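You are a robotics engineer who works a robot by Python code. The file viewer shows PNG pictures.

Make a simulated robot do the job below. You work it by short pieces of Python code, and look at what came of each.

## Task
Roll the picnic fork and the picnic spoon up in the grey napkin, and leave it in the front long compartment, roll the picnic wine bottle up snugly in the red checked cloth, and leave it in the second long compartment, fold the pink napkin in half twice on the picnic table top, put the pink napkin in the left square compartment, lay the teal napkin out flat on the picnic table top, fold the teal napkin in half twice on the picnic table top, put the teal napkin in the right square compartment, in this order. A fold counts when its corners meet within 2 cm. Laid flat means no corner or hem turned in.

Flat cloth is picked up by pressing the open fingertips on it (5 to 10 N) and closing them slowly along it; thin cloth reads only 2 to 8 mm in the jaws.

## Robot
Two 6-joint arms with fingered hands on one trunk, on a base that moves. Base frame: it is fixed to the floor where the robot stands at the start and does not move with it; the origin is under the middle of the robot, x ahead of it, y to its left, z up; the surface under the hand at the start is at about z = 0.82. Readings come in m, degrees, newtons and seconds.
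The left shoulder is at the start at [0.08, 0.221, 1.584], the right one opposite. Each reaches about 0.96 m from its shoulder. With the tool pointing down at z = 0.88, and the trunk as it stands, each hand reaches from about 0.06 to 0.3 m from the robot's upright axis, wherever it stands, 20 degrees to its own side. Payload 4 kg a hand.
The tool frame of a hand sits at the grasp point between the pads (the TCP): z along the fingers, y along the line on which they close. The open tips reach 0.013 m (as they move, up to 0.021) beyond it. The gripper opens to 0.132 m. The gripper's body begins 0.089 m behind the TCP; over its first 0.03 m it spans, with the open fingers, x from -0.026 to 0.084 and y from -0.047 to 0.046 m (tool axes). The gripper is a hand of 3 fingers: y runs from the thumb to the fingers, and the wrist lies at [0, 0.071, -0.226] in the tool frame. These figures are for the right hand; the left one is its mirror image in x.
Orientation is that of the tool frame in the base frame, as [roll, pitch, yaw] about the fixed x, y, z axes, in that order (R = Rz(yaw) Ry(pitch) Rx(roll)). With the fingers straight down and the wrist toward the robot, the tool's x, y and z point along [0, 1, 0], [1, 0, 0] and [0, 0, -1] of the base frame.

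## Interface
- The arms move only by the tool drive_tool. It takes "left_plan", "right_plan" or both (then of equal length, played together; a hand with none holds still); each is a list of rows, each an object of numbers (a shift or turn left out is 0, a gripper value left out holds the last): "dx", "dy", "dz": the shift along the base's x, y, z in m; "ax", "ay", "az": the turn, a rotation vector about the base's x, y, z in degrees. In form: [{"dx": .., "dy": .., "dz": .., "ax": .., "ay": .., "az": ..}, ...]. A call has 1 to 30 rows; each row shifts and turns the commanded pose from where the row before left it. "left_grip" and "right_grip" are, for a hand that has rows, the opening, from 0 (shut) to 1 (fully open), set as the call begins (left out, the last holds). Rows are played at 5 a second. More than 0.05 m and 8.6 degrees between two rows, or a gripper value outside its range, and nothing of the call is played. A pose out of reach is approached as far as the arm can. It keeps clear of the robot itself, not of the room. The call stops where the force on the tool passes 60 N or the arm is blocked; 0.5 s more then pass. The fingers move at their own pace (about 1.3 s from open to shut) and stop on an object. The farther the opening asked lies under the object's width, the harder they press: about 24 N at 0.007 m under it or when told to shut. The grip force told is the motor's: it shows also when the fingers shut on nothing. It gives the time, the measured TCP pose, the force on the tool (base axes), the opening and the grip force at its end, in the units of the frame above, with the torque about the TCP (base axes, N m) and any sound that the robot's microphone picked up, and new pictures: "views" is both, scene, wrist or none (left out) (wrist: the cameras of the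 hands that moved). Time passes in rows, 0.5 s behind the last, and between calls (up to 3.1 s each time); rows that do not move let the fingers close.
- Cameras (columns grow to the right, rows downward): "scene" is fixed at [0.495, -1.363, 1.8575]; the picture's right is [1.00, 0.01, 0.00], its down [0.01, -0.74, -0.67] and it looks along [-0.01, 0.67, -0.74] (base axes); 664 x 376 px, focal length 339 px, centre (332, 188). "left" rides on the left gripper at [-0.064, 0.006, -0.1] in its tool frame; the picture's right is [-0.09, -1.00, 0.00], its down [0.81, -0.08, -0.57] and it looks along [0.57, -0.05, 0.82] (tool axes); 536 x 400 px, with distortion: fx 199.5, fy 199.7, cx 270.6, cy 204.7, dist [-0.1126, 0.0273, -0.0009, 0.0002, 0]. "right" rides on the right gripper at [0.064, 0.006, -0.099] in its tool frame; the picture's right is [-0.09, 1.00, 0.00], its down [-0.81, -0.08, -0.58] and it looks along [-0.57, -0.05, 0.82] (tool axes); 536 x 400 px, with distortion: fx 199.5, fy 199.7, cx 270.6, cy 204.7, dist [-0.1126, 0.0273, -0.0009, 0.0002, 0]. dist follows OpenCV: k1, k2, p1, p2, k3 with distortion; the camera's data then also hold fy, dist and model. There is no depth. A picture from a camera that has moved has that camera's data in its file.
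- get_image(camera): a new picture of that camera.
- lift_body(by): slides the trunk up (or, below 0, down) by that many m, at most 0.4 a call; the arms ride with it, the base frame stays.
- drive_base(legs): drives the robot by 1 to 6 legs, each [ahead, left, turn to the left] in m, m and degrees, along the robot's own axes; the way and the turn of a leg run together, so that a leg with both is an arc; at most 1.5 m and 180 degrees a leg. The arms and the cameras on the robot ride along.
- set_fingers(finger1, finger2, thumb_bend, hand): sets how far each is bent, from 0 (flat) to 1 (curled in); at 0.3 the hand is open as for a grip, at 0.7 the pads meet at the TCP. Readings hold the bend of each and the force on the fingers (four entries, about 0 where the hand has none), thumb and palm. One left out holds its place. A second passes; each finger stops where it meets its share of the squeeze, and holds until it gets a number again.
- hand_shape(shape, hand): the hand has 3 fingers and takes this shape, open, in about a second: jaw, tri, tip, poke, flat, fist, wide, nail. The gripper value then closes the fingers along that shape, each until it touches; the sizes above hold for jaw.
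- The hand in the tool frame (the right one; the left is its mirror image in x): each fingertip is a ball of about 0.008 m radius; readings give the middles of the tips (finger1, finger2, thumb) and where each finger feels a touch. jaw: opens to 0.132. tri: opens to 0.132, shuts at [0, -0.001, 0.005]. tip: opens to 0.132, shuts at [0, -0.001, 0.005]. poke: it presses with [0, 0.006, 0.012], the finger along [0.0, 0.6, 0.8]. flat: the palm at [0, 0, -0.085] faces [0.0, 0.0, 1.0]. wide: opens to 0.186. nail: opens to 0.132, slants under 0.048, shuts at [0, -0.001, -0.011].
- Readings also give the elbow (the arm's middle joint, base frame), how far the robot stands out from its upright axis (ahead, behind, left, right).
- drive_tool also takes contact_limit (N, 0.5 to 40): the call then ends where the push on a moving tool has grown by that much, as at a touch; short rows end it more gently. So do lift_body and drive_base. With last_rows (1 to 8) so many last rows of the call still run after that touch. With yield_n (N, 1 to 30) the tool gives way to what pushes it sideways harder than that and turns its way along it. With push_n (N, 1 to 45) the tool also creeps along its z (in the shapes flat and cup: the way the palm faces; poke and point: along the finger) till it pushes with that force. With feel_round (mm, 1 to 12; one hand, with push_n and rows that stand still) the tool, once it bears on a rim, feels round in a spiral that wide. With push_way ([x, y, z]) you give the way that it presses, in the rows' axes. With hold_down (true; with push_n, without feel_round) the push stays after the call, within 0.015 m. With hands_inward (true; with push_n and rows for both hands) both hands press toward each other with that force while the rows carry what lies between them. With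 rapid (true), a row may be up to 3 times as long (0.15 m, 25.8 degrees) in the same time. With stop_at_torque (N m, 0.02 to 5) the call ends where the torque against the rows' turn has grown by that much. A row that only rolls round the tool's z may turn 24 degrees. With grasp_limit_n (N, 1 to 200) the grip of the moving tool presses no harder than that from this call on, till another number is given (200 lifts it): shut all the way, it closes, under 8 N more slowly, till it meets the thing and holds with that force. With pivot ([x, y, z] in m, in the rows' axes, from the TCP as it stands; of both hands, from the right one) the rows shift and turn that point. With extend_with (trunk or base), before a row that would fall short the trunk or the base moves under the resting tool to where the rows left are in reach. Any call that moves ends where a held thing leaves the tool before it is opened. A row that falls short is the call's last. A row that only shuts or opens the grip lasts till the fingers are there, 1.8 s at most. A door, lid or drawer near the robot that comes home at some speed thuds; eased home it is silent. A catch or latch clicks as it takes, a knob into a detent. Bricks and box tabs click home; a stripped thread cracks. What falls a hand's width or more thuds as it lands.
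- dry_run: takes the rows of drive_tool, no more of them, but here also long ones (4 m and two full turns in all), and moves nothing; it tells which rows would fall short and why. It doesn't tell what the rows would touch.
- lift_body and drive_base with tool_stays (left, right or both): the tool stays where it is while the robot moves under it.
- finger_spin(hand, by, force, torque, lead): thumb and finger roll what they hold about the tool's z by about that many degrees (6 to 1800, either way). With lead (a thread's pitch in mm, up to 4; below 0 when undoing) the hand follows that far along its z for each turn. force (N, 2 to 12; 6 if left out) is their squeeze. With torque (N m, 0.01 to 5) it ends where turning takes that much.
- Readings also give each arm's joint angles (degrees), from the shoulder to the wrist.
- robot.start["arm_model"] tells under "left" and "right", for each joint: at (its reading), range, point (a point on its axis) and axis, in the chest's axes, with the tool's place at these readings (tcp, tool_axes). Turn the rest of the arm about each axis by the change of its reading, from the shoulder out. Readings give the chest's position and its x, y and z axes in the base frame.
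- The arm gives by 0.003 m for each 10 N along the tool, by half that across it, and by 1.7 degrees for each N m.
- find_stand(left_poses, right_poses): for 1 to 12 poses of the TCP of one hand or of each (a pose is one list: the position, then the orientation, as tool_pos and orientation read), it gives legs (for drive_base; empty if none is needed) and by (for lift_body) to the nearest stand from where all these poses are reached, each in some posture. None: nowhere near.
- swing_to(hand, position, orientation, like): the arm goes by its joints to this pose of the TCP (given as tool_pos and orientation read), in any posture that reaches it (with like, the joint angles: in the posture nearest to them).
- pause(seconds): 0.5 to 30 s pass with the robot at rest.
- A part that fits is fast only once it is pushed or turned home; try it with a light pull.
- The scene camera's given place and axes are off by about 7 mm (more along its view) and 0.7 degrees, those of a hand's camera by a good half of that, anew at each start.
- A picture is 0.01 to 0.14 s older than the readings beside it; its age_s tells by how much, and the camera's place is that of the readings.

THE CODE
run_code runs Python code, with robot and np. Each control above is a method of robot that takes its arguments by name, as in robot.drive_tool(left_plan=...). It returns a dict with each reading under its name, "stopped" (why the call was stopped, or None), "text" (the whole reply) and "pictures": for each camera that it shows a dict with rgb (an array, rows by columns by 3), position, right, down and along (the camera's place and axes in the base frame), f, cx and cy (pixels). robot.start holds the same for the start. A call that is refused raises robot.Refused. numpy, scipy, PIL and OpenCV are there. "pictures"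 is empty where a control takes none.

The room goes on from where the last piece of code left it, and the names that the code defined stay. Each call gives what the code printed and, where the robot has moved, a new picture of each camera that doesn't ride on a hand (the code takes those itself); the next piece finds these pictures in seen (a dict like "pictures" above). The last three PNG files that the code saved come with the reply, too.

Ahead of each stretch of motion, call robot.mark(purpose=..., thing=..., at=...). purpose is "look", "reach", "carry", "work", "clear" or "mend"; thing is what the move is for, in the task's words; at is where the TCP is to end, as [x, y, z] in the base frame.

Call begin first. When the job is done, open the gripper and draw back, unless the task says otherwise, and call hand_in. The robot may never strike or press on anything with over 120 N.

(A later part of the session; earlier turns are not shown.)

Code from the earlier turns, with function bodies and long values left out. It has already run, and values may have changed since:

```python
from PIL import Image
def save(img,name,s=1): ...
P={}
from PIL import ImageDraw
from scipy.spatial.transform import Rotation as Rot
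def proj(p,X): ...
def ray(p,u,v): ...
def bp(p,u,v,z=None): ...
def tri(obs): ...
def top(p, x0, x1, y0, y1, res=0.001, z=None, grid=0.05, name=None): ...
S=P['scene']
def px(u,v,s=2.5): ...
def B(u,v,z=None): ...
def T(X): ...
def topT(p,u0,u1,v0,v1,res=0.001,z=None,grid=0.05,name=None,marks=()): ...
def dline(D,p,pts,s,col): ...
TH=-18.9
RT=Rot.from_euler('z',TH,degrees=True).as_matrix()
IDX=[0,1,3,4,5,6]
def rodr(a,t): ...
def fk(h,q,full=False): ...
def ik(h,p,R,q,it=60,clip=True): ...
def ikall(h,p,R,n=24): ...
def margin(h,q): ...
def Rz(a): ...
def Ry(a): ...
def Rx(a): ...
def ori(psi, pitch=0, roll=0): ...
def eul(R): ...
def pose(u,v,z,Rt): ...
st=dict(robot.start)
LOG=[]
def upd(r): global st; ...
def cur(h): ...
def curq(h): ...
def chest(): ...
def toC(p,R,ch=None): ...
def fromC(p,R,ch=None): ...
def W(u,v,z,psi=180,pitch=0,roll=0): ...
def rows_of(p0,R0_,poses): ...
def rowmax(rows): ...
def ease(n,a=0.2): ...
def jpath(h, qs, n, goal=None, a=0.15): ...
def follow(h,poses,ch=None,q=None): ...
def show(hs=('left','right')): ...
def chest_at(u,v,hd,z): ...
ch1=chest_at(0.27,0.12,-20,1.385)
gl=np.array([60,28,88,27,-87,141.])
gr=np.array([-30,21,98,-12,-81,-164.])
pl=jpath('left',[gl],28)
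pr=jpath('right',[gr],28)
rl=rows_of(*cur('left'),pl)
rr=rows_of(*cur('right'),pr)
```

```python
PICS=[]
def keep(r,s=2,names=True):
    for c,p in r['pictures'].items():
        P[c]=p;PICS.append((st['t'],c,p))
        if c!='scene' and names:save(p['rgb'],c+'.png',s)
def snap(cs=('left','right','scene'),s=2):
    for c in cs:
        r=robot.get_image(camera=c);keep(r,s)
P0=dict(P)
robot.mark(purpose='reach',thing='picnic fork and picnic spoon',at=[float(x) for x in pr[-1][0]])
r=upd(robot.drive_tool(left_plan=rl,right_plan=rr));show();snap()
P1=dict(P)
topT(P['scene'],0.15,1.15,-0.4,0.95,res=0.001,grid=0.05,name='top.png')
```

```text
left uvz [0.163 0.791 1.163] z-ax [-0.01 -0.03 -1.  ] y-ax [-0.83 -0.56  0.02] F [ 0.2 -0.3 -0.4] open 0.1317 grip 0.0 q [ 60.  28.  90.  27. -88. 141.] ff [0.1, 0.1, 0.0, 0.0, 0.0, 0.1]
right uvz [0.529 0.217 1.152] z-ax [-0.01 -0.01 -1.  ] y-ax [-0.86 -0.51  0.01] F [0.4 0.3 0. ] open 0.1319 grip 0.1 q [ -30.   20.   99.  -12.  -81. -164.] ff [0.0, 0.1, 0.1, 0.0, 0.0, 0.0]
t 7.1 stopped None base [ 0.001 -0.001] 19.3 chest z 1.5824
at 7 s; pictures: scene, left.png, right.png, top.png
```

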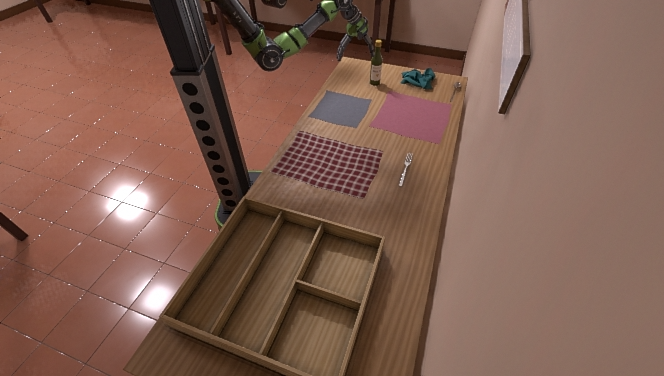

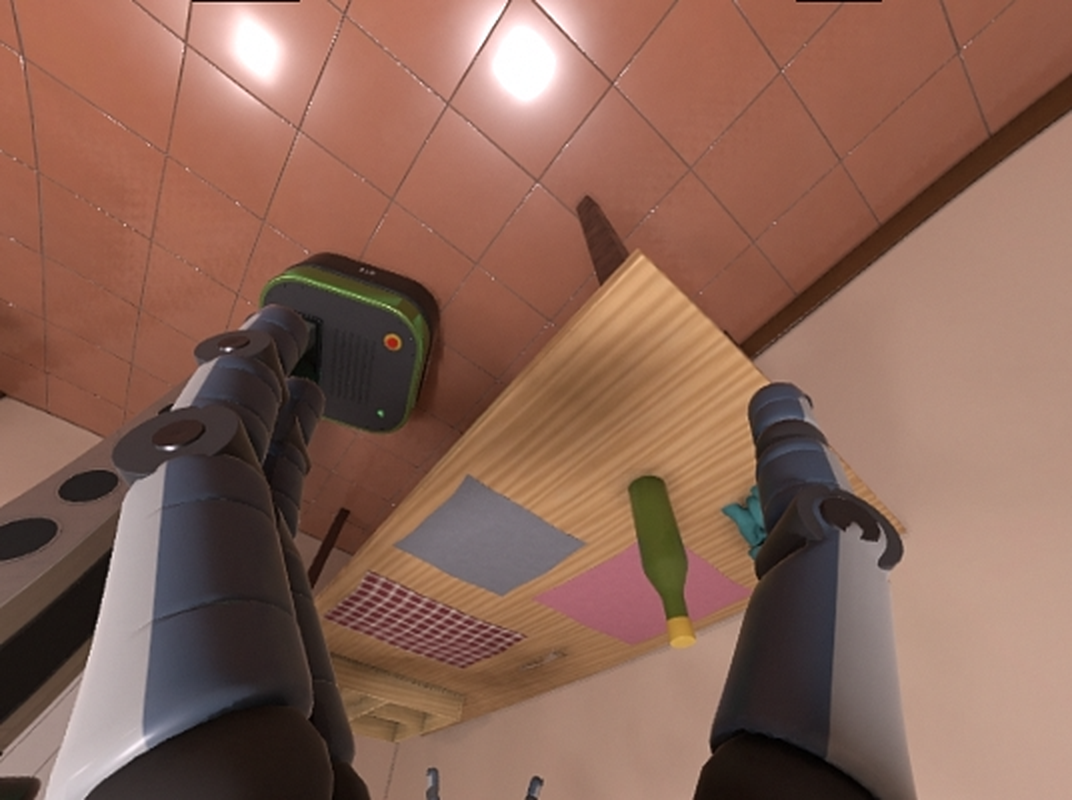

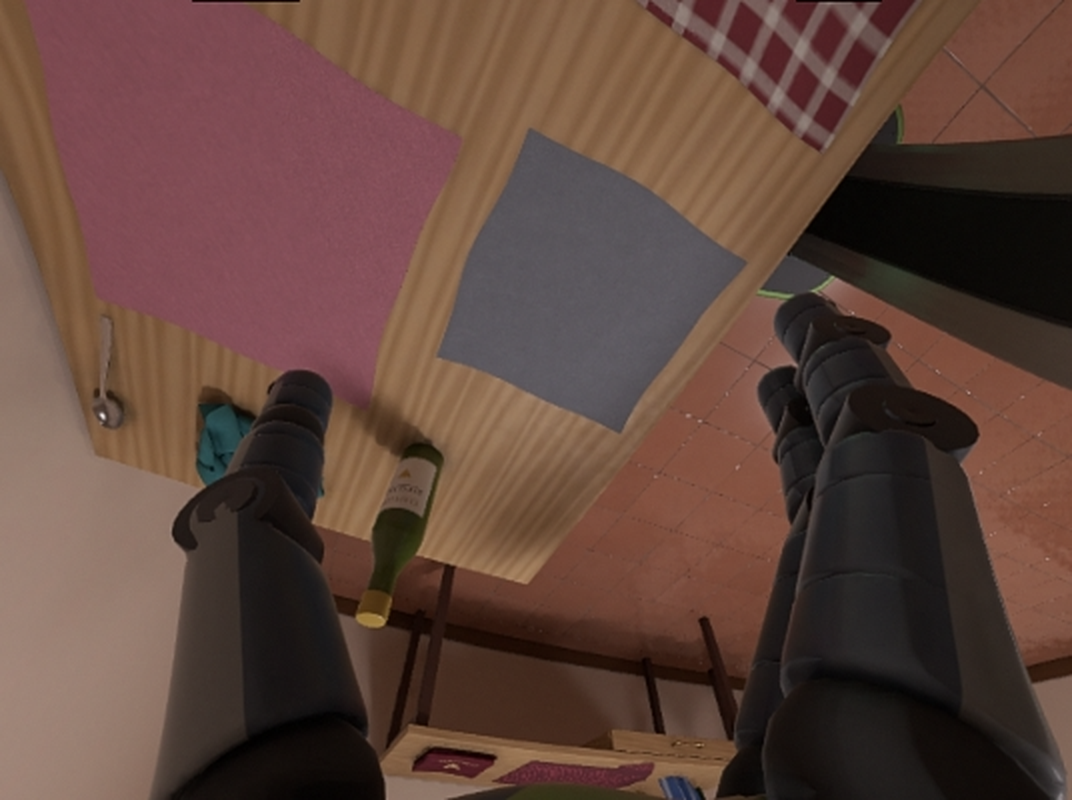

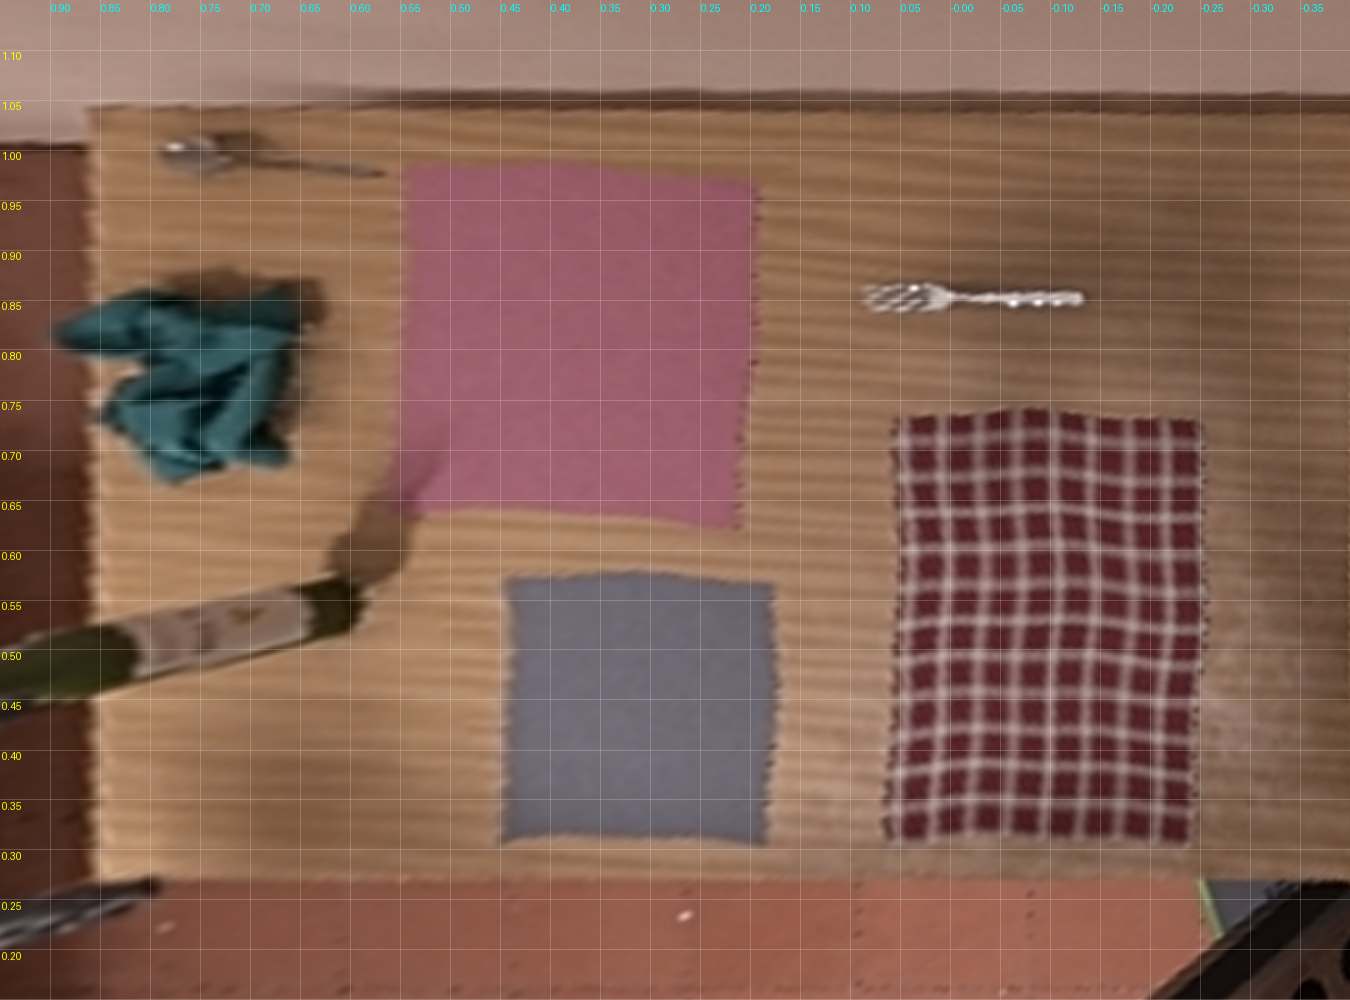

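```python
from scipy.optimize import least_squares
def h2(u,v):return px(u,v,2)
def sT(c,r,u1=1.15,v1=0.95,res=0.001):return tuple(proj(P1['scene'],B(u1-r*res,v1-c*res)))
OBS=[] # (cam, pic, landmark, u, v)
def add(cam,pic,d,f):
    for k,uv in d.items():OBS.append((cam,pic,k,*f(*uv)))
add('left',P1['left'],dict(gNL=(468,475),gFL=(585,543),gFR=(500,597),gNR=(395,545),tFL=(638,249),pNR=(536,599),rNL=(370,571),rFL=(527,636),rFR=(463,668)),h2)
add('right',P1['right'],dict(gFR=(529,128),gNR=(746,263),gNL=(620,433),gFL=(438,356),pNR=(462,138),pNL=(366,408),pFL=(99,298),rNL=(822,151),tFL=(528,584),tBL=(97,456)),h2)
add('left',P0['left'],dict(tFL=(421,368)),h2)
add('right',P0['right'],dict(rFR=(558,438),rNR=(27,327)),h2)
add('scene',P1['scene'],dict(gNL=(500,846),gFL=(503,578),gFR=(777,584),gNR=(767,846),pNR=(741,529),pNL=(390,513),pFL=(405,167),rNL=(884,841),rFL=(894,418),rFR=(1202,421),rNR=(1190,845),tFL=(97,881),tBL=(86,107)),sT)
def corr(pic,x):
    q=dict(pic);M=np.array([pic['right'],pic['down'],pic['along']]).T;M=Rot.from_matrix(M).as_matrix()
    q['position']=pic['position']+M@x[:3];M2=M@Rot.from_rotvec(x[3:6]).as_matrix()
    q['right'],q['down'],q['along']=M2.T;return q
CAMS=['scene','left','right']
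def BA(zfix=None):
    names=sorted({o[2] for o in OBS});x0=np.zeros(19+2*len(names));x0[18]=0.82
    for i,n in enumerate(names):
        o=[o for o in OBS if o[2]==n][0];x0[19+2*i:21+2*i]=bp(o[1],o[3],o[4])[:2]
    def res(x):
        r=[]
        for c,pic,n,u,v in OBS:
            i=names.index(n);k=CAMS.index(c)
            r+=list((proj(corr(pic,x[6*k:6*k+6]),np.r_[x[19+2*i:21+2*i],x[18]])-[u,v])/0.7)
        r+=list(x[:3]/0.007)+list(x[3:6]/0.010)
        for k in(1,2):r+=list(x[6*k:6*k+3]/0.003)+list(x[6*k+3:6*k+6]/0.006)
        r.append((x[18]-0.82)/0.01 if zfix is None else (x[18]-zfix)/0.0005)
        return np.array(r)
    s=least_squares(res,x0,loss='soft_l1');x=s.x
    print('rms',np.sqrt((res(x)[:2*len(OBS)]**2).mean())*0.7,'z',x[18])
    for k,c in enumerate(CAMS):print(c,x[6*k:6*k+3]*1000,np.degrees(x[6*k+3:6*k+6]))
    return {c:x[6*k:6*k+6] for k,c in enumerate(CAMS)},{n:T(np.r_[x[19+2*i:21+2*i],x[18]]) for i,n in enumerate(names)}
CAL,LM=BA()
for k,v in LM.items():print(k,v)
def C(c,PP=None):return corr((PP or P)[c],CAL[c])
X,e=tri([(C('left'),*h2(682,637)),(C('right'),*h2(371,617))]);print('bottle top',T(X),e)
print('spoon',T(bp(C('right'),*h2(105,316),0.825)),T(bp(C('right'),*h2(110,428),0.835)))
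print('fork',T(bp(C('right',P0),*h2(750,357),0.823)),T(bp(C('right',P0),*h2(975,12),0.832)))
topT(C('scene'),0.2,1.1,-1.0,0.9,res=0.0012,grid=0.05,name='top.png')
```

```text
rms 0.4757124536523701 z 0.8262085985690412
scene [ 3.061 -5.504  4.822] [-0.373 -0.333  0.196]
left [3.685 4.915 1.657] [0.041 0.101 0.083]
right [-0.383  1.424  2.277] [-0.35  -0.04  -0.087]
gFL [0.571 0.413 0.826]
gFR [0.567 0.155 0.826]
gNL [0.313 0.421 0.826]
gNR [0.309 0.165 0.826]
pFL [0.974 0.51  0.826]
pNL [0.637 0.528 0.826]
pNR [0.621 0.189 0.826]
rFL [0.729 0.037 0.826]
rFR [ 0.727 -0.257  0.826]
rNL [0.312 0.046 0.826]
rNR [ 0.302 -0.251  0.826]
tBL [1.033 0.818 0.826]
tFL [0.271 0.818 0.826]
bottle top [0.543 0.581 1.061] [np.float64(0.00028788882349637166), np.float64(0.00028788882349611514)]
spoon [0.972 0.534 0.825] [0.99  0.727 0.835]
fork [ 0.849 -0.149  0.823] [0.853 0.05  0.832]
at 7 s; pictures: top.png
```

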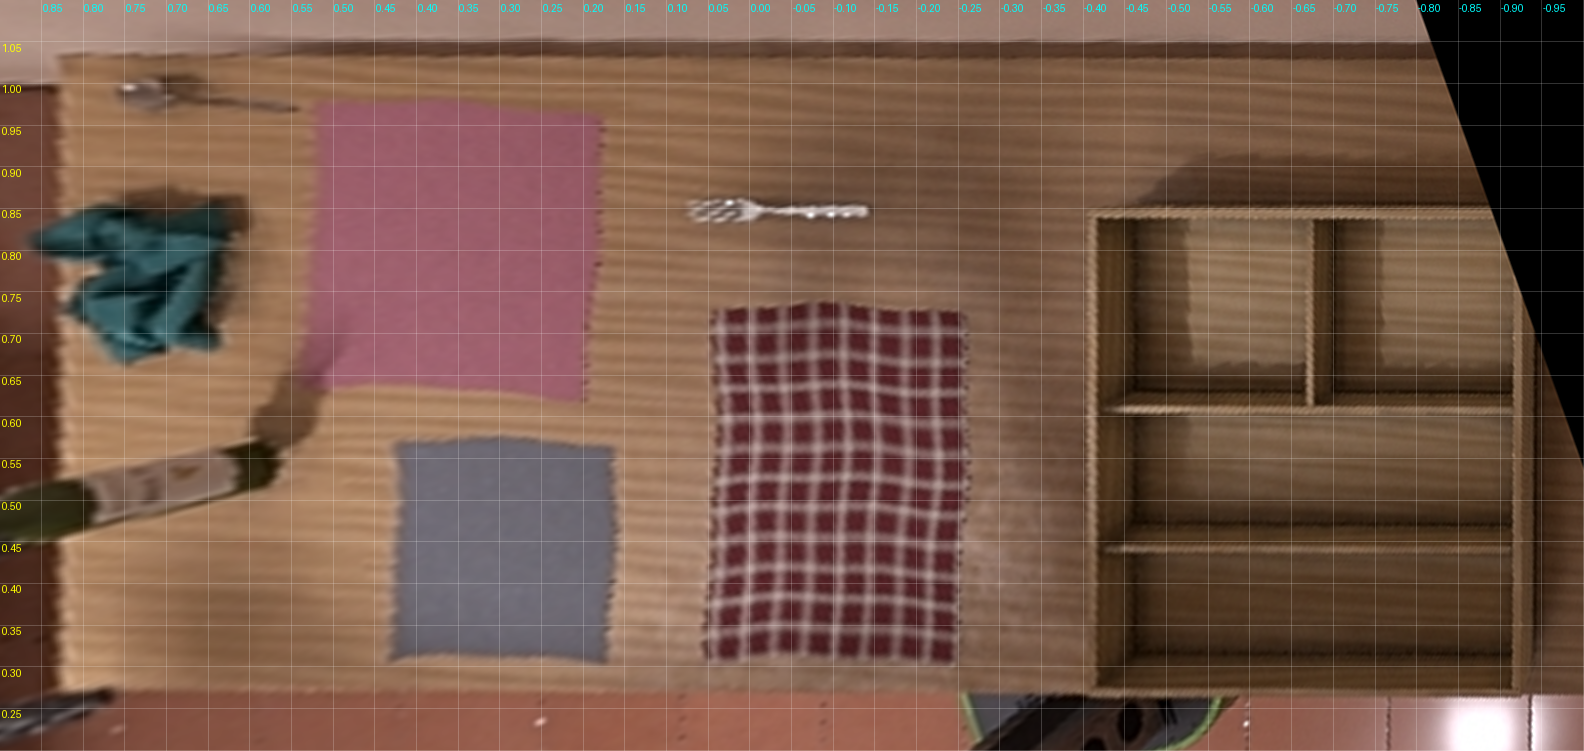

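```python
ZT=0.825
def leg_to(u,v,hd):
    x,y,h=st['robot x, y, heading'];d=Rz(-h)[:2,:2]@(B(u,v)[:2]-[x,y]);th=np.radians(hd+TH-h)
    if abs(th)>1e-3:
        V=np.array([[np.sin(th),-(1-np.cos(th))],[1-np.cos(th),np.sin(th)]])/th;d=np.linalg.solve(V,d)
    return [float(d[0]),float(d[1]),float(np.degrees(th))]
def mark(purpose,thing,u,v,z):robot.mark(purpose=purpose,thing=thing,at=[round(float(x),3) for x in B(u,v,z)])
mark('reach','picnic fork and picnic spoon',0.80,-0.07,0.96)
L=leg_to(0.25,0.09,-20);print(L)
r=upd(robot.drive_base(legs=[L]));show();print(r['text'][:300])
```

```text
[0.2533932125585027, 0.09407208585593864, -39.3]
left uvz [0.867 0.605 1.161] z-ax [-0.02 -0.01 -1.  ] y-ax [-1.    0.08  0.02] F [ 0.9 -1.2 -0.1] open 0.1317 grip 0.2 q [ 60.  27.  90.  27. -88. 141.] ff [0.0, 0.0, 0.0, 0.0, 0.0, 0.0]
right uvz [ 0.793 -0.07   1.153] z-ax [-0.01 -0.01 -1.  ] y-ax [-0.99  0.14  0.01] F [ 0.7  0.2 -1. ] open 0.1319 grip 0.1 q [ -30.   20.   99.  -12.  -81. -164.] ff [0.1, 0.0, 0.0, 0.0, 0.0, 0.0]
t 9.5 stopped None base [0.252 0.089] -19.7 chest z 1.5839
t: 9.5
left_tool_pos: [1.0164, 0.2913, 1.1608]
left_orientation: [179.0, -0.9, -113.7]
left_force: [0.5, -1.4, -0.1]
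left_ft_torque: [-0.03, 0.03, 0.03]
left_opening: 0.1317
left_grip_force: 0.2
left_shape: jaw
left_bend: [0.3, 0.3, 0.3]
left_finger forces: [0.0, 0.0, 0.0, 0.0, 0.0, 0.0]
left_finger
at 9 s; pictures: scene
```

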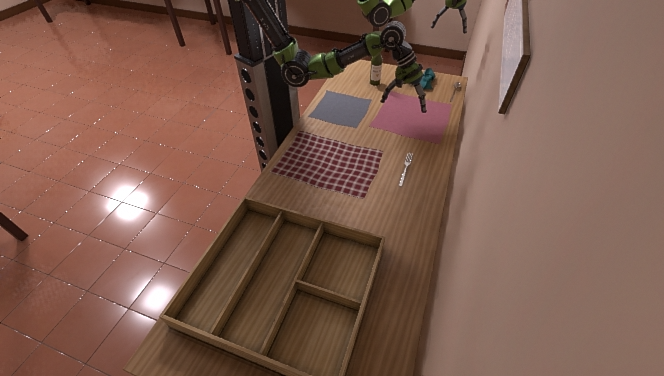

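```python
r=upd(robot.lift_body(by=-0.2));show();snap()
P2=dict(P)
print(T(st['left_elbow']))
a=topT(C('left'),0.62,1.06,0.45,0.85,res=0.0005,grid=0.02,name='top.png')
```

```text
left uvz [0.869 0.606 0.961] z-ax [-0.02 -0.01 -1.  ] y-ax [-1.    0.09  0.02] F [ 0.1 -0.1 -0.6] open 0.1317 grip 0.0 q [ 60.  27.  90.  27. -88. 141.] ff [0.1, 0.0, 0.1, 0.1, 0.0, 0.0]
right uvz [ 0.796 -0.07   0.953] z-ax [-0.01 -0.   -1.  ] y-ax [-0.99  0.14  0.01] F [-0.6 -0.6 -0.1] open 0.1319 grip 0.0 q [ -30.   20.   99.  -12.  -82. -164.] ff [0.0, 0.1, 0.1, 0.0, 0.1, 0.1]
t 12.3 stopped None base [0.252 0.089] -19.7 chest z 1.3829
[0.555 0.404 1.066]
at 12 s; pictures: scene, left.png, right.png, top.png
```

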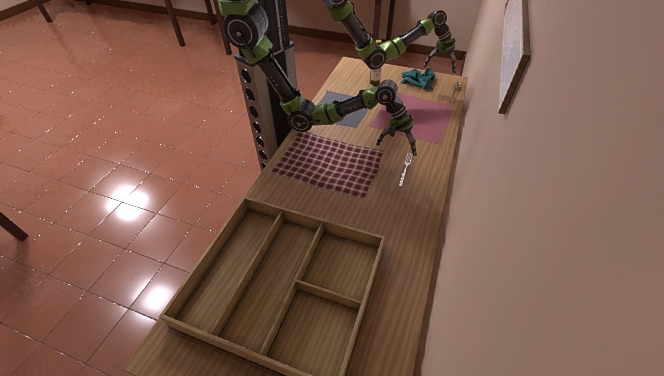

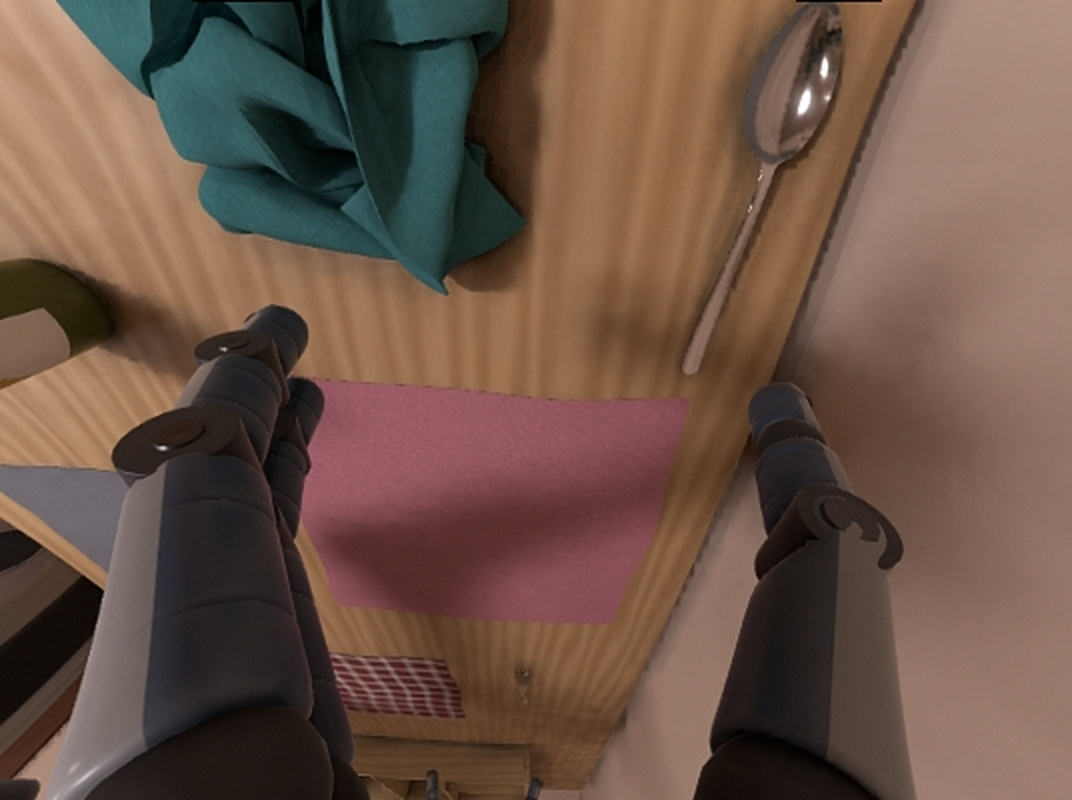

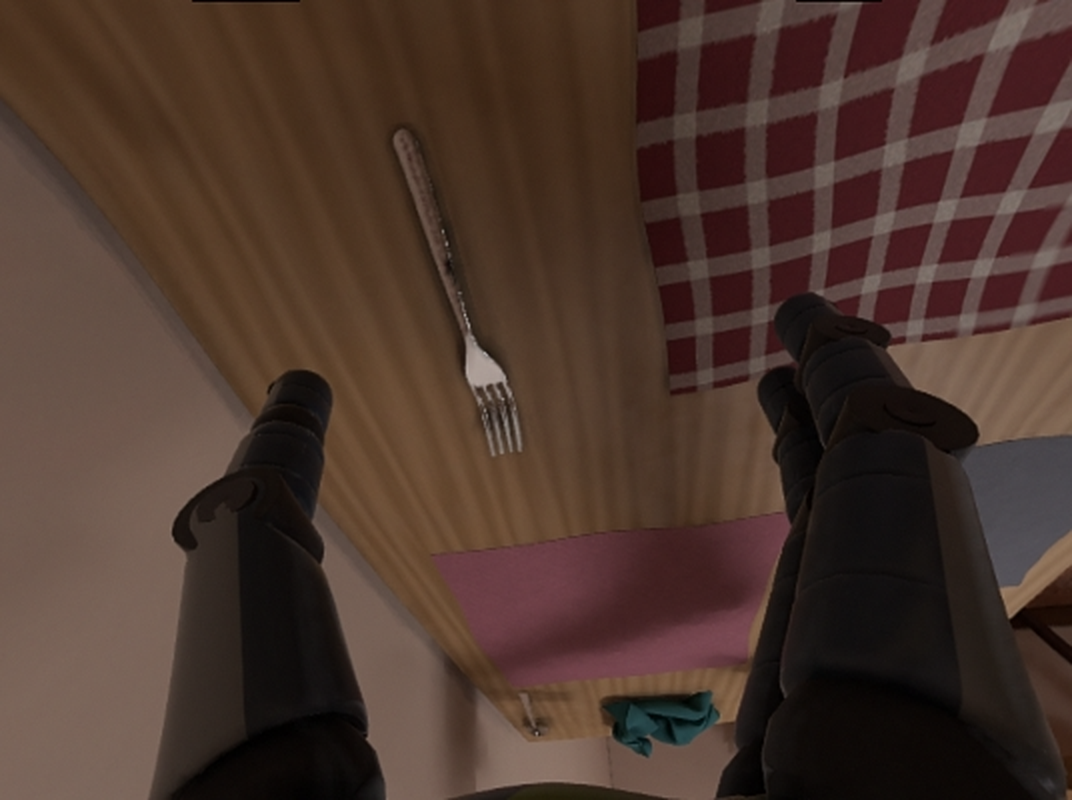

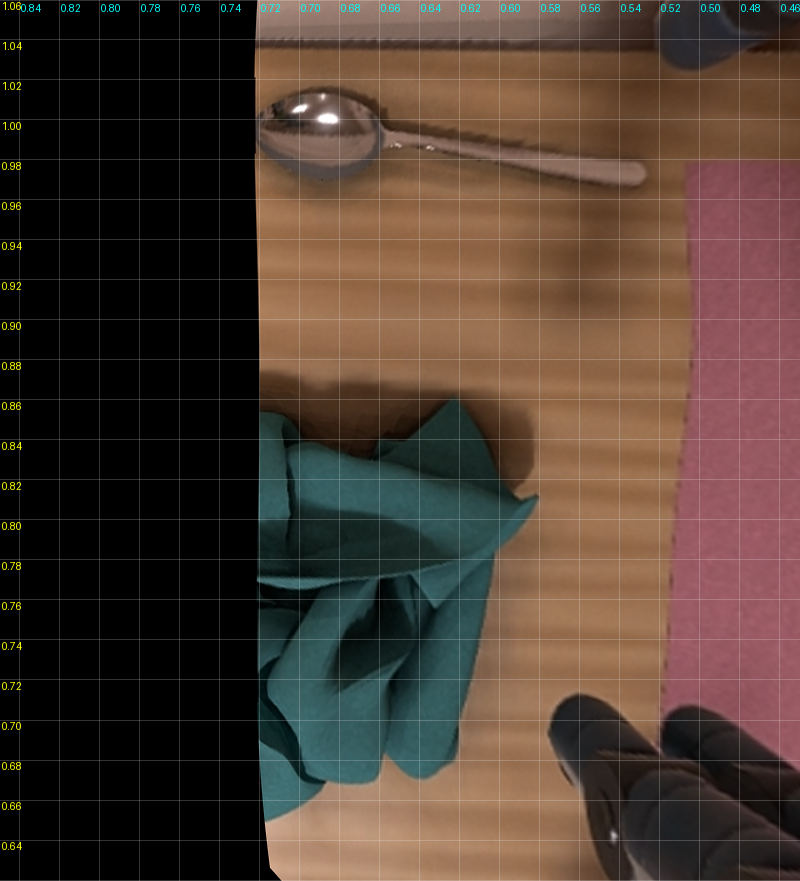

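```python
add('left',P2['left'],dict(pFL=(690,399),pFR=(612,624),pNR=(340,605),rFL=(445,659),rFR=(465,717)),h2)
add('right',P2['right'],dict(rFL=(671,394),pFR=(431,555),pFL=(513,683)),h2)
CAL,LM=BA()
ZT=0.825
for n,o in dict(fend=[(C('right',P0),*h2(750,358)),(C('right',P2),*h2(402,129))],fneck=[(C('right',P0),*h2(843,203)),(C('right',P2),*h2(469,338))],ftip=[(C('right',P0),*h2(978,13)),(C('right',P2),*h2(508,454))],
   send=[(C('right',P1),*h2(105,316)),(C('left',P2),*h2(690,374))],sneck=[(C('right',P1),*h2(104,389)),(C('left',P2),*h2(769,165))]).items():
    X,e=tri(o);print(n,T(X).round(4),np.round(e,4))
# fingertip check in hand pictures
for h in ['left','right']:
    p,R=cur(h);I=Image.fromarray(P[h]['rgb']).resize((1072,800),Image.LANCZOS);D=ImageDraw.Draw(I)
    for t in st[h+'_fingertips']:
        X=p+R@np.array(t);c=C(h);q=(proj(c,X)+.5)*2-.5;rr_=2*199.5*0.008/((X-c['position'])@c['along'])
        D.ellipse([q[0]-rr_,q[1]-rr_,q[0]+rr_,q[1]+rr_],outline=(0,255,0))
    I.crop((150,230,950,520)).resize((1600,580)).save(h+'.png')
```

```text
rms 0.5045470124293396 z 0.8250020550424079
scene [ 1.219 -3.701  1.23 ] [-0.377 -0.299  0.328]
left [3.343 3.216 3.029] [-0.054  0.094  0.1  ]
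right [-0.32   1.244  1.05 ] [-0.319 -0.1    0.026]
fend [ 0.848 -0.152  0.823] [0.003 0.003]
fneck [ 0.852 -0.036  0.822] [0.002 0.002]
ftip [0.85  0.048 0.839] [0.001 0.001]
send [0.972 0.53  0.827] [0. 0.]
sneck [0.991 0.657 0.827] [0.003 0.003]
at 12 s; pictures: left.png, right.png
```

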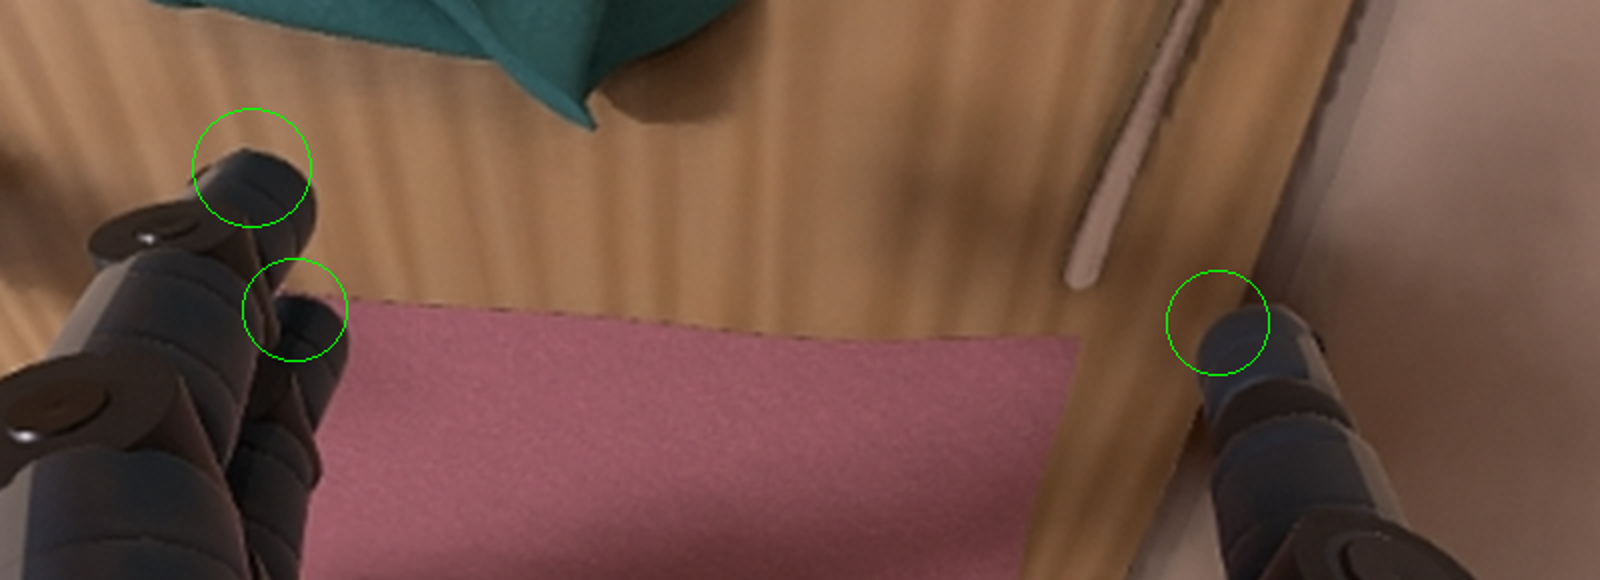

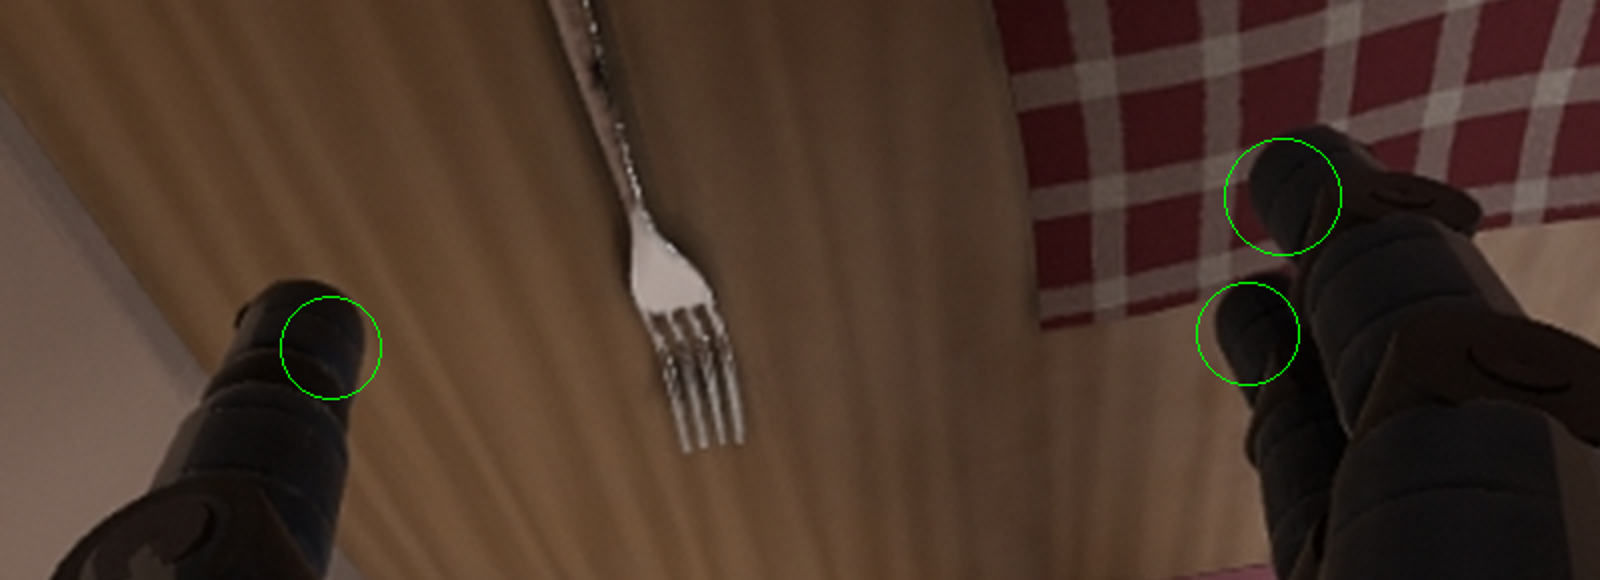

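```python
CAL['left']=np.r_[0.0003,-0.0018,0.002,CAL['left'][3:]];CAL['right']=np.r_[0,0.0028,0.001,CAL['right'][3:]]
from scipy.spatial.transform import Slerp
from scipy.interpolate import PchipInterpolator
def cpath(start,wps,n,ts=None,a=0.2):
    Pp=np.array([start[0]]+[w[0] for w in wps]);Rs=Rot.from_matrix(np.array([start[1]]+[w[1] for w in wps]))
    if ts is None:
        d=np.maximum(np.linalg.norm(np.diff(Pp,axis=0),axis=1)/0.05,np.degrees((Rs[1:]*Rs[:-1].inv()).magnitude())/8.6)+1e-3
        ts=np.r_[0,np.cumsum(d)]
    ts=np.array(ts,float)/ts[-1]
    Pt=Pp@RT
    f=PchipInterpolator(ts,Pt,axis=0);sl=Slerp(ts,Rs)
    return [(RT@f(s),sl(min(s,1)).as_matrix()) for s in ease(n,a)]
CMD={}
def go(left=None,right=None,n=None,lg=None,rg=None,speed=0.7,ts=None,a=0.2,hold=0,dry=False,start=None,**kw):
    wp={h:w for h,w in(('left',left),('right',right)) if w is not None}
    wp={h:(w if isinstance(w,list) else [w]) for h,w in wp.items()}
    S0={h:(start or {}).get(h) or cur(h) for h in wp}
    def mk(n):return {h:cpath(S0[h],w,n,ts,a) for h,w in wp.items()}
    if n is None:
        for n in range(2,31):
            m=[rowmax(rows_of(*S0[h],p)) for h,p in mk(n).items()]
            if max(x[0] for x in m)<=0.0495*speed and max(x[1] for x in m)<=8.5*min(1,speed+0.2):break
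    ps=mk(n);args={}
    for h,p in ps.items():
        args[h+'_plan']=rows_of(*S0[h],p+[p[-1]]*hold)
        Q,e=follow(h,p)
        if dry or e>0.002 or min(margin(h,q) for q in Q)<1.5:print(h,'n',n,'ik err',round(e,4),'margin',round(min(margin(h,q) for q in Q),1),'maxdq',np.abs(np.diff(np.r_[[curq(h)],Q],axis=0)).max().round(1),'end',Q[-1].round())
    if dry:
        print(robot.dry_run(**args)['text']);return ps
    if lg is not None:args['left_grip']=float(lg)
    if rg is not None:args['right_grip']=float(rg)
    r=upd(robot.drive_tool(**args,**kw))
    for h,p in ps.items():CMD[h]=p[-1]
    if r['stopped']:print('STOPPED',r['stopped'])
    ex=[l for l in r['text'].split('\n') if not any(l.startswith(k) for k in('t:','left_','right_','trunk travel','robot x','stands out','chest '))]
    if ex:print('\n'.join(ex))
    return r
print(T(bp(C('left',P2),*h2(690,374),0.828)),T(bp(C('left',P2),*h2(769,165),0.831)),T(bp(C('right',P2),*h2(402,129),0.828)),T(bp(C('right',P2),*h2(469,338),0.83)))
tl=W(0.983,0.622,0.855,172.5);tr=W(0.849,-0.065,0.855,179)
_=go([W(0.95,0.618,0.915,173),tl],[W(0.835,-0.066,0.91,177),tr],dry=True)
```

```text
[0.968 0.536 0.828] [0.983 0.662 0.831] [ 0.845 -0.153  0.828] [ 0.849 -0.04   0.83 ]
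left n 6 ik err 0.0001 margin 30.0 maxdq 10.7 end [ 55.  45.  41.  31. -58. 128.]
right n 6 ik err 0.0 margin 2.9 maxdq 5.1 end [ -28.   25.   75.   -7.  -60. -169.]
every row is in reach
left fingertips at the last pose, as now bent (base frame): [[1.071, 0.312, 0.85], [1.06, 0.291, 0.85], [1.199, 0.235, 0.851]]
right fingertips at the last pose, as now bent (base frame): [[0.709, -0.323, 0.85], [0.717, -0.301, 0.85], [0.853, -0.363, 0.851]]
at 12 s; pictures: scene
```

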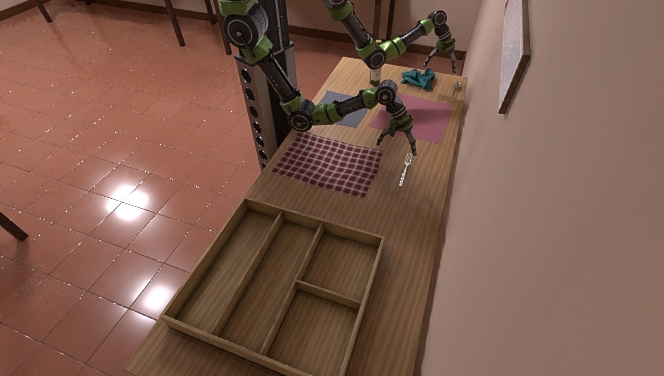

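```python
mark('reach','picnic fork and picnic spoon',0.847,-0.065,0.83)
upd(robot.hand_shape(shape='nail',hand='left'));upd(robot.hand_shape(shape='nail',hand='right'))
tl=W(0.979,0.626,0.855,172.8);tr=W(0.848,-0.067,0.855,178.5)
r=go([W(0.945,0.62,0.915,173),tl],[W(0.833,-0.068,0.91,177),tr],n=11,lg=0.2,rg=0.2);show();snap()
print(st['left_fingertips'],st['right_fingertips'])
P3=dict(P)
```

```text
left joints allow a turn about the tool's z of: [30.0, -30.0]
right joints allow a turn about the tool's z of: [120.0, 0.0]
left uvz [0.98  0.626 0.856] z-ax [ 0.  0. -1.] y-ax [-0.99  0.12 -0.  ] F [-1.2  0.5 -0.5] open 0.0261 grip 0.1 q [ 55.  43.  45.  30. -60. 129.] ff [0.0, 0.1, 0.0, 0.0, 0.1, 0.1]
right uvz [ 0.848 -0.068  0.855] z-ax [-0. -0. -1.] y-ax [-1.    0.03  0.  ] F [ 0.5  0.2 -0.5] open 0.0252 grip 0.0 q [ -28.   24.   76.   -8.  -61. -168.] ff [0.0, 0.0, 0.0, 0.0, 0.1, 0.0]
t 16.8 stopped None base [0.252 0.089] -19.7 chest z 1.383
[[-0.012, 0.0211, -0.0107], [0.0124, 0.0211, -0.0111], [-0.0002, -0.0214, -0.0127]] [[0.0122, 0.0209, -0.0107], [-0.0128, 0.0211, -0.011], [-0.0007, -0.0219, -0.012]]
at 17 s; pictures: scene, left.png, right.png
```

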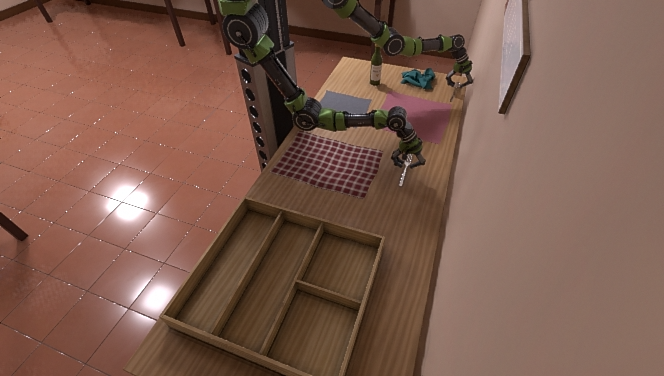

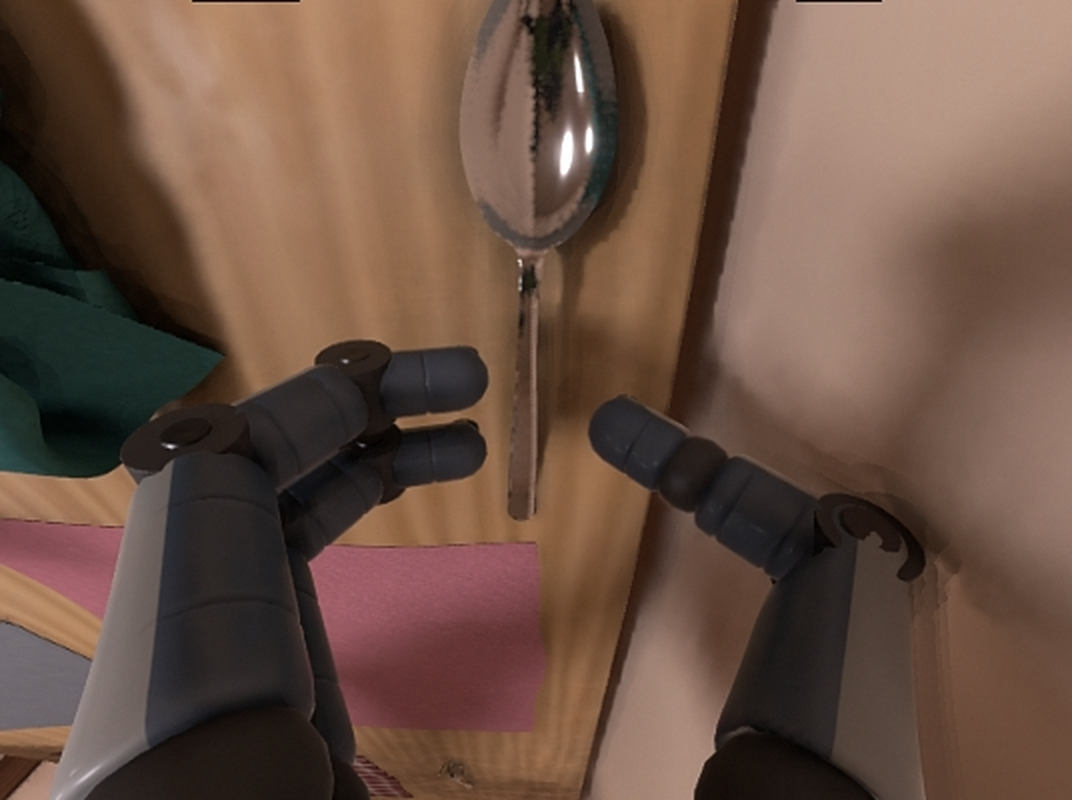

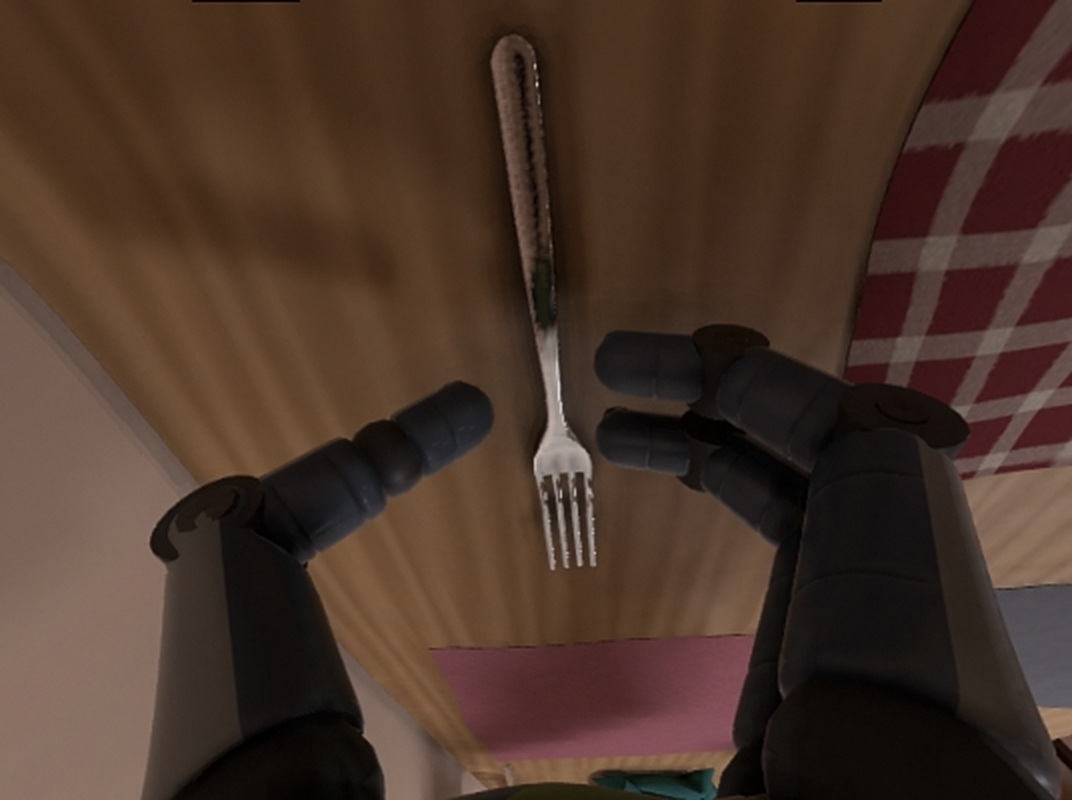

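```python
for n,o in dict(send=[(C('left',P2),*h2(690,374)),(C('left',P3),*h2(521,519))],sneck=[(C('left',P2),*h2(769,165)),(C('left',P3),*h2(530,256))],
  fend=[(C('right',P2),*h2(402,128)),(C('right',P3),*h2(513,35))],fneck=[(C('right',P2),*h2(469,338)),(C('right',P3),*h2(557,424))],ftip=[(C('right',P2),*h2(508,454)),(C('right',P3),*h2(574,568))]).items():
    X,e=tri(o);print(n,T(X).round(4),np.round(e,4))
print(T(bp(C('left'),*h2(527,350),0.832)),T(bp(C('right'),*h2(543,310),0.83)))
for h in['left','right']:
    p,R=cur(h);print(T(p),[ ((proj(C(h),p+R@np.array(t))+.5)*2-.5).round() for t in st[h+'_fingertips']])
```

```text
send [0.969 0.536 0.827] [0. 0.]
sneck [0.978 0.662 0.841] [0.001 0.001]
fend [ 0.844 -0.153  0.83 ] [0.001 0.001]
fneck [ 0.844 -0.046  0.847] [0.001 0.001]
ftip [0.846 0.042 0.847] [0.001 0.001]
[0.976 0.629 0.832] [ 0.846 -0.08   0.83 ]
[0.979 0.626 0.856] [array([458., 374.]), array([460., 449.]), array([617., 428.])]
[ 0.848 -0.068  0.855] [array([616., 356.]), array([615., 433.]), array([459., 412.])]
at 17 s; pictures: none, as the robot has not moved
```

```python
r=go(W(0.976,0.627,0.829,174.5),W(0.8455,-0.068,0.829,179),n=4);show()
Z=lambda n:[dict(dx=0.0) for _ in range(n)]
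def drive(**kw):
    r=upd(robot.drive_tool(**kw))
    if r['stopped']:print('STOPPED',r['stopped'])
    ex=[l for l in r['text'].split('\n') if not any(l.startswith(k) for k in('t:','left_','right_','trunk travel','robot x','stands out','chest ')) and 'joints allow' not in l]
    if ex:print('\n'.join(ex))
    return r
r=drive(left_plan=Z(6),right_plan=Z(6),push_n=3);show();snap(('left','right'))
print(r['text'])
```

```text
left joints allow a turn about the tool's z of: [20.0, -30.0]
right joints allow a turn about the tool's z of: [110.0, 0.0]
left uvz [0.976 0.627 0.828] z-ax [-0.  0. -1.] y-ax [-0.99  0.1   0.  ] F [-0.6  0.2  0.1] open 0.0261 grip 0.1 q [ 56.  44.  38.  32. -55. 126.] ff [0.1, 0.1, 0.0, 0.0, 0.1, 0.0]
right uvz [ 0.847 -0.067  0.829] z-ax [ 0. -0. -1.] y-ax [-1.    0.01 -0.  ] F [ 0.3 -0.6  0.2] open 0.0252 grip 0.1 q [ -28.   24.   73.   -7.  -57. -169.] ff [0.0, 0.0, 0.1, 0.0, 0.1, 0.1]
t 18.2 stopped None base [0.252 0.089] -19.7 chest z 1.383
left uvz [0.976 0.628 0.822] z-ax [-0.  0. -1.] y-ax [-0.99  0.1   0.  ] F [0.2 0.7 0. ] open 0.0261 grip 0.0 q [ 56.  45.  36.  32. -53. 125.] ff [0.0, 0.0, 0.1, 0.0, 0.0, 0.1]
right uvz [ 0.847 -0.066  0.823] z-ax [ 0. -0. -1.] y-ax [-1.    0.01 -0.  ] F [-0.8 -0.9  0.2] open 0.0252 grip 0.1 q [ -28.   24.   72.   -7.  -56. -169.] ff [0.0, 0.0, 0.0, 0.0, 0.0, 0.0]
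t 19.8 stopped None base [0.252 0.089] -19.7 chest z 1.383
t: 19.8
left_tool_pos: [1.1267, 0.2781, 0.822]
left_orientation: [179.8, 0.2, -114.8]
left_force: [0.4, 0.6, 0.0]
left_mean force: [-0.15, -0.19, -0.04]
left_ft_torque: [0.0, 0.02, 0.02]
left_opening: 0.0261
left_grip_force: 0.0
left_shape: nail
left_bend: [0.67, 0.67, 0.48]
left_finger forces: [0.0, 0.0, 0.1, 0.0, 0.0, 0.1]
left_fingertips: [[-0.012, 0.0211, -0.0107], [0.0124, 0.0211, -0.0111], [-0.0002, -0.0214, -0.0127]]
left_joint angles: [55.5, 44.6, 0.0, 35.9, 32.4, -53.0, 124.8]
left_elbow: [0.7439, 0.2107, 1.1453]
right_tool_pos: [0.7801, -0.3368, 0.8233]
right_orientation: [-179.9, 0.0, -109.6]
right_force: [-1.1, -0.6, 0.2]
right_mean force: [0.07, 0.23, 0.04]
right_ft_torque: [-0.03, 0.02, -0.01]
right_opening: 0.0252
right_grip_force: 0.1
right_shape: nail
right_bend: [0.67, 0.67, 0.48]
right_finger forces: [0.0, 0.0, 0.0, 0.0, 0.0, 0.0]
right_fingertips: [[0.0122, 0.0209, -0.0107], [-0.0128, 0.0211, -0.011], [-0.0007, -0.0219, -0.012]]
right_joint angles: [-28.3, 23.6, 0.0, 71.8, -7.3, -55.7, -168.7]
right_elbow: [0.3697, -0.252, 1.0565]
left joints allow a turn about the tool's z of: [10.0, -30.0]
right joints allow a turn about the tool's z of: [110.0, 0.0]
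trunk travel left (down, up): [-0.636, 0.204]
robot x, y, heading: [0.2673, 0.0028, -38.6]
stands out: [0.692, 0.29, 0.84, 0.315]
chest position: [0.2679, 0.0044, 1.383]
chest axes: [[0.7814, -0.624, -0.0027], [0.624, 0.7814, -0.0021], [0.0034, 0.0, 1.0]]
at 20 s; pictures: scene, left.png, right.png
```

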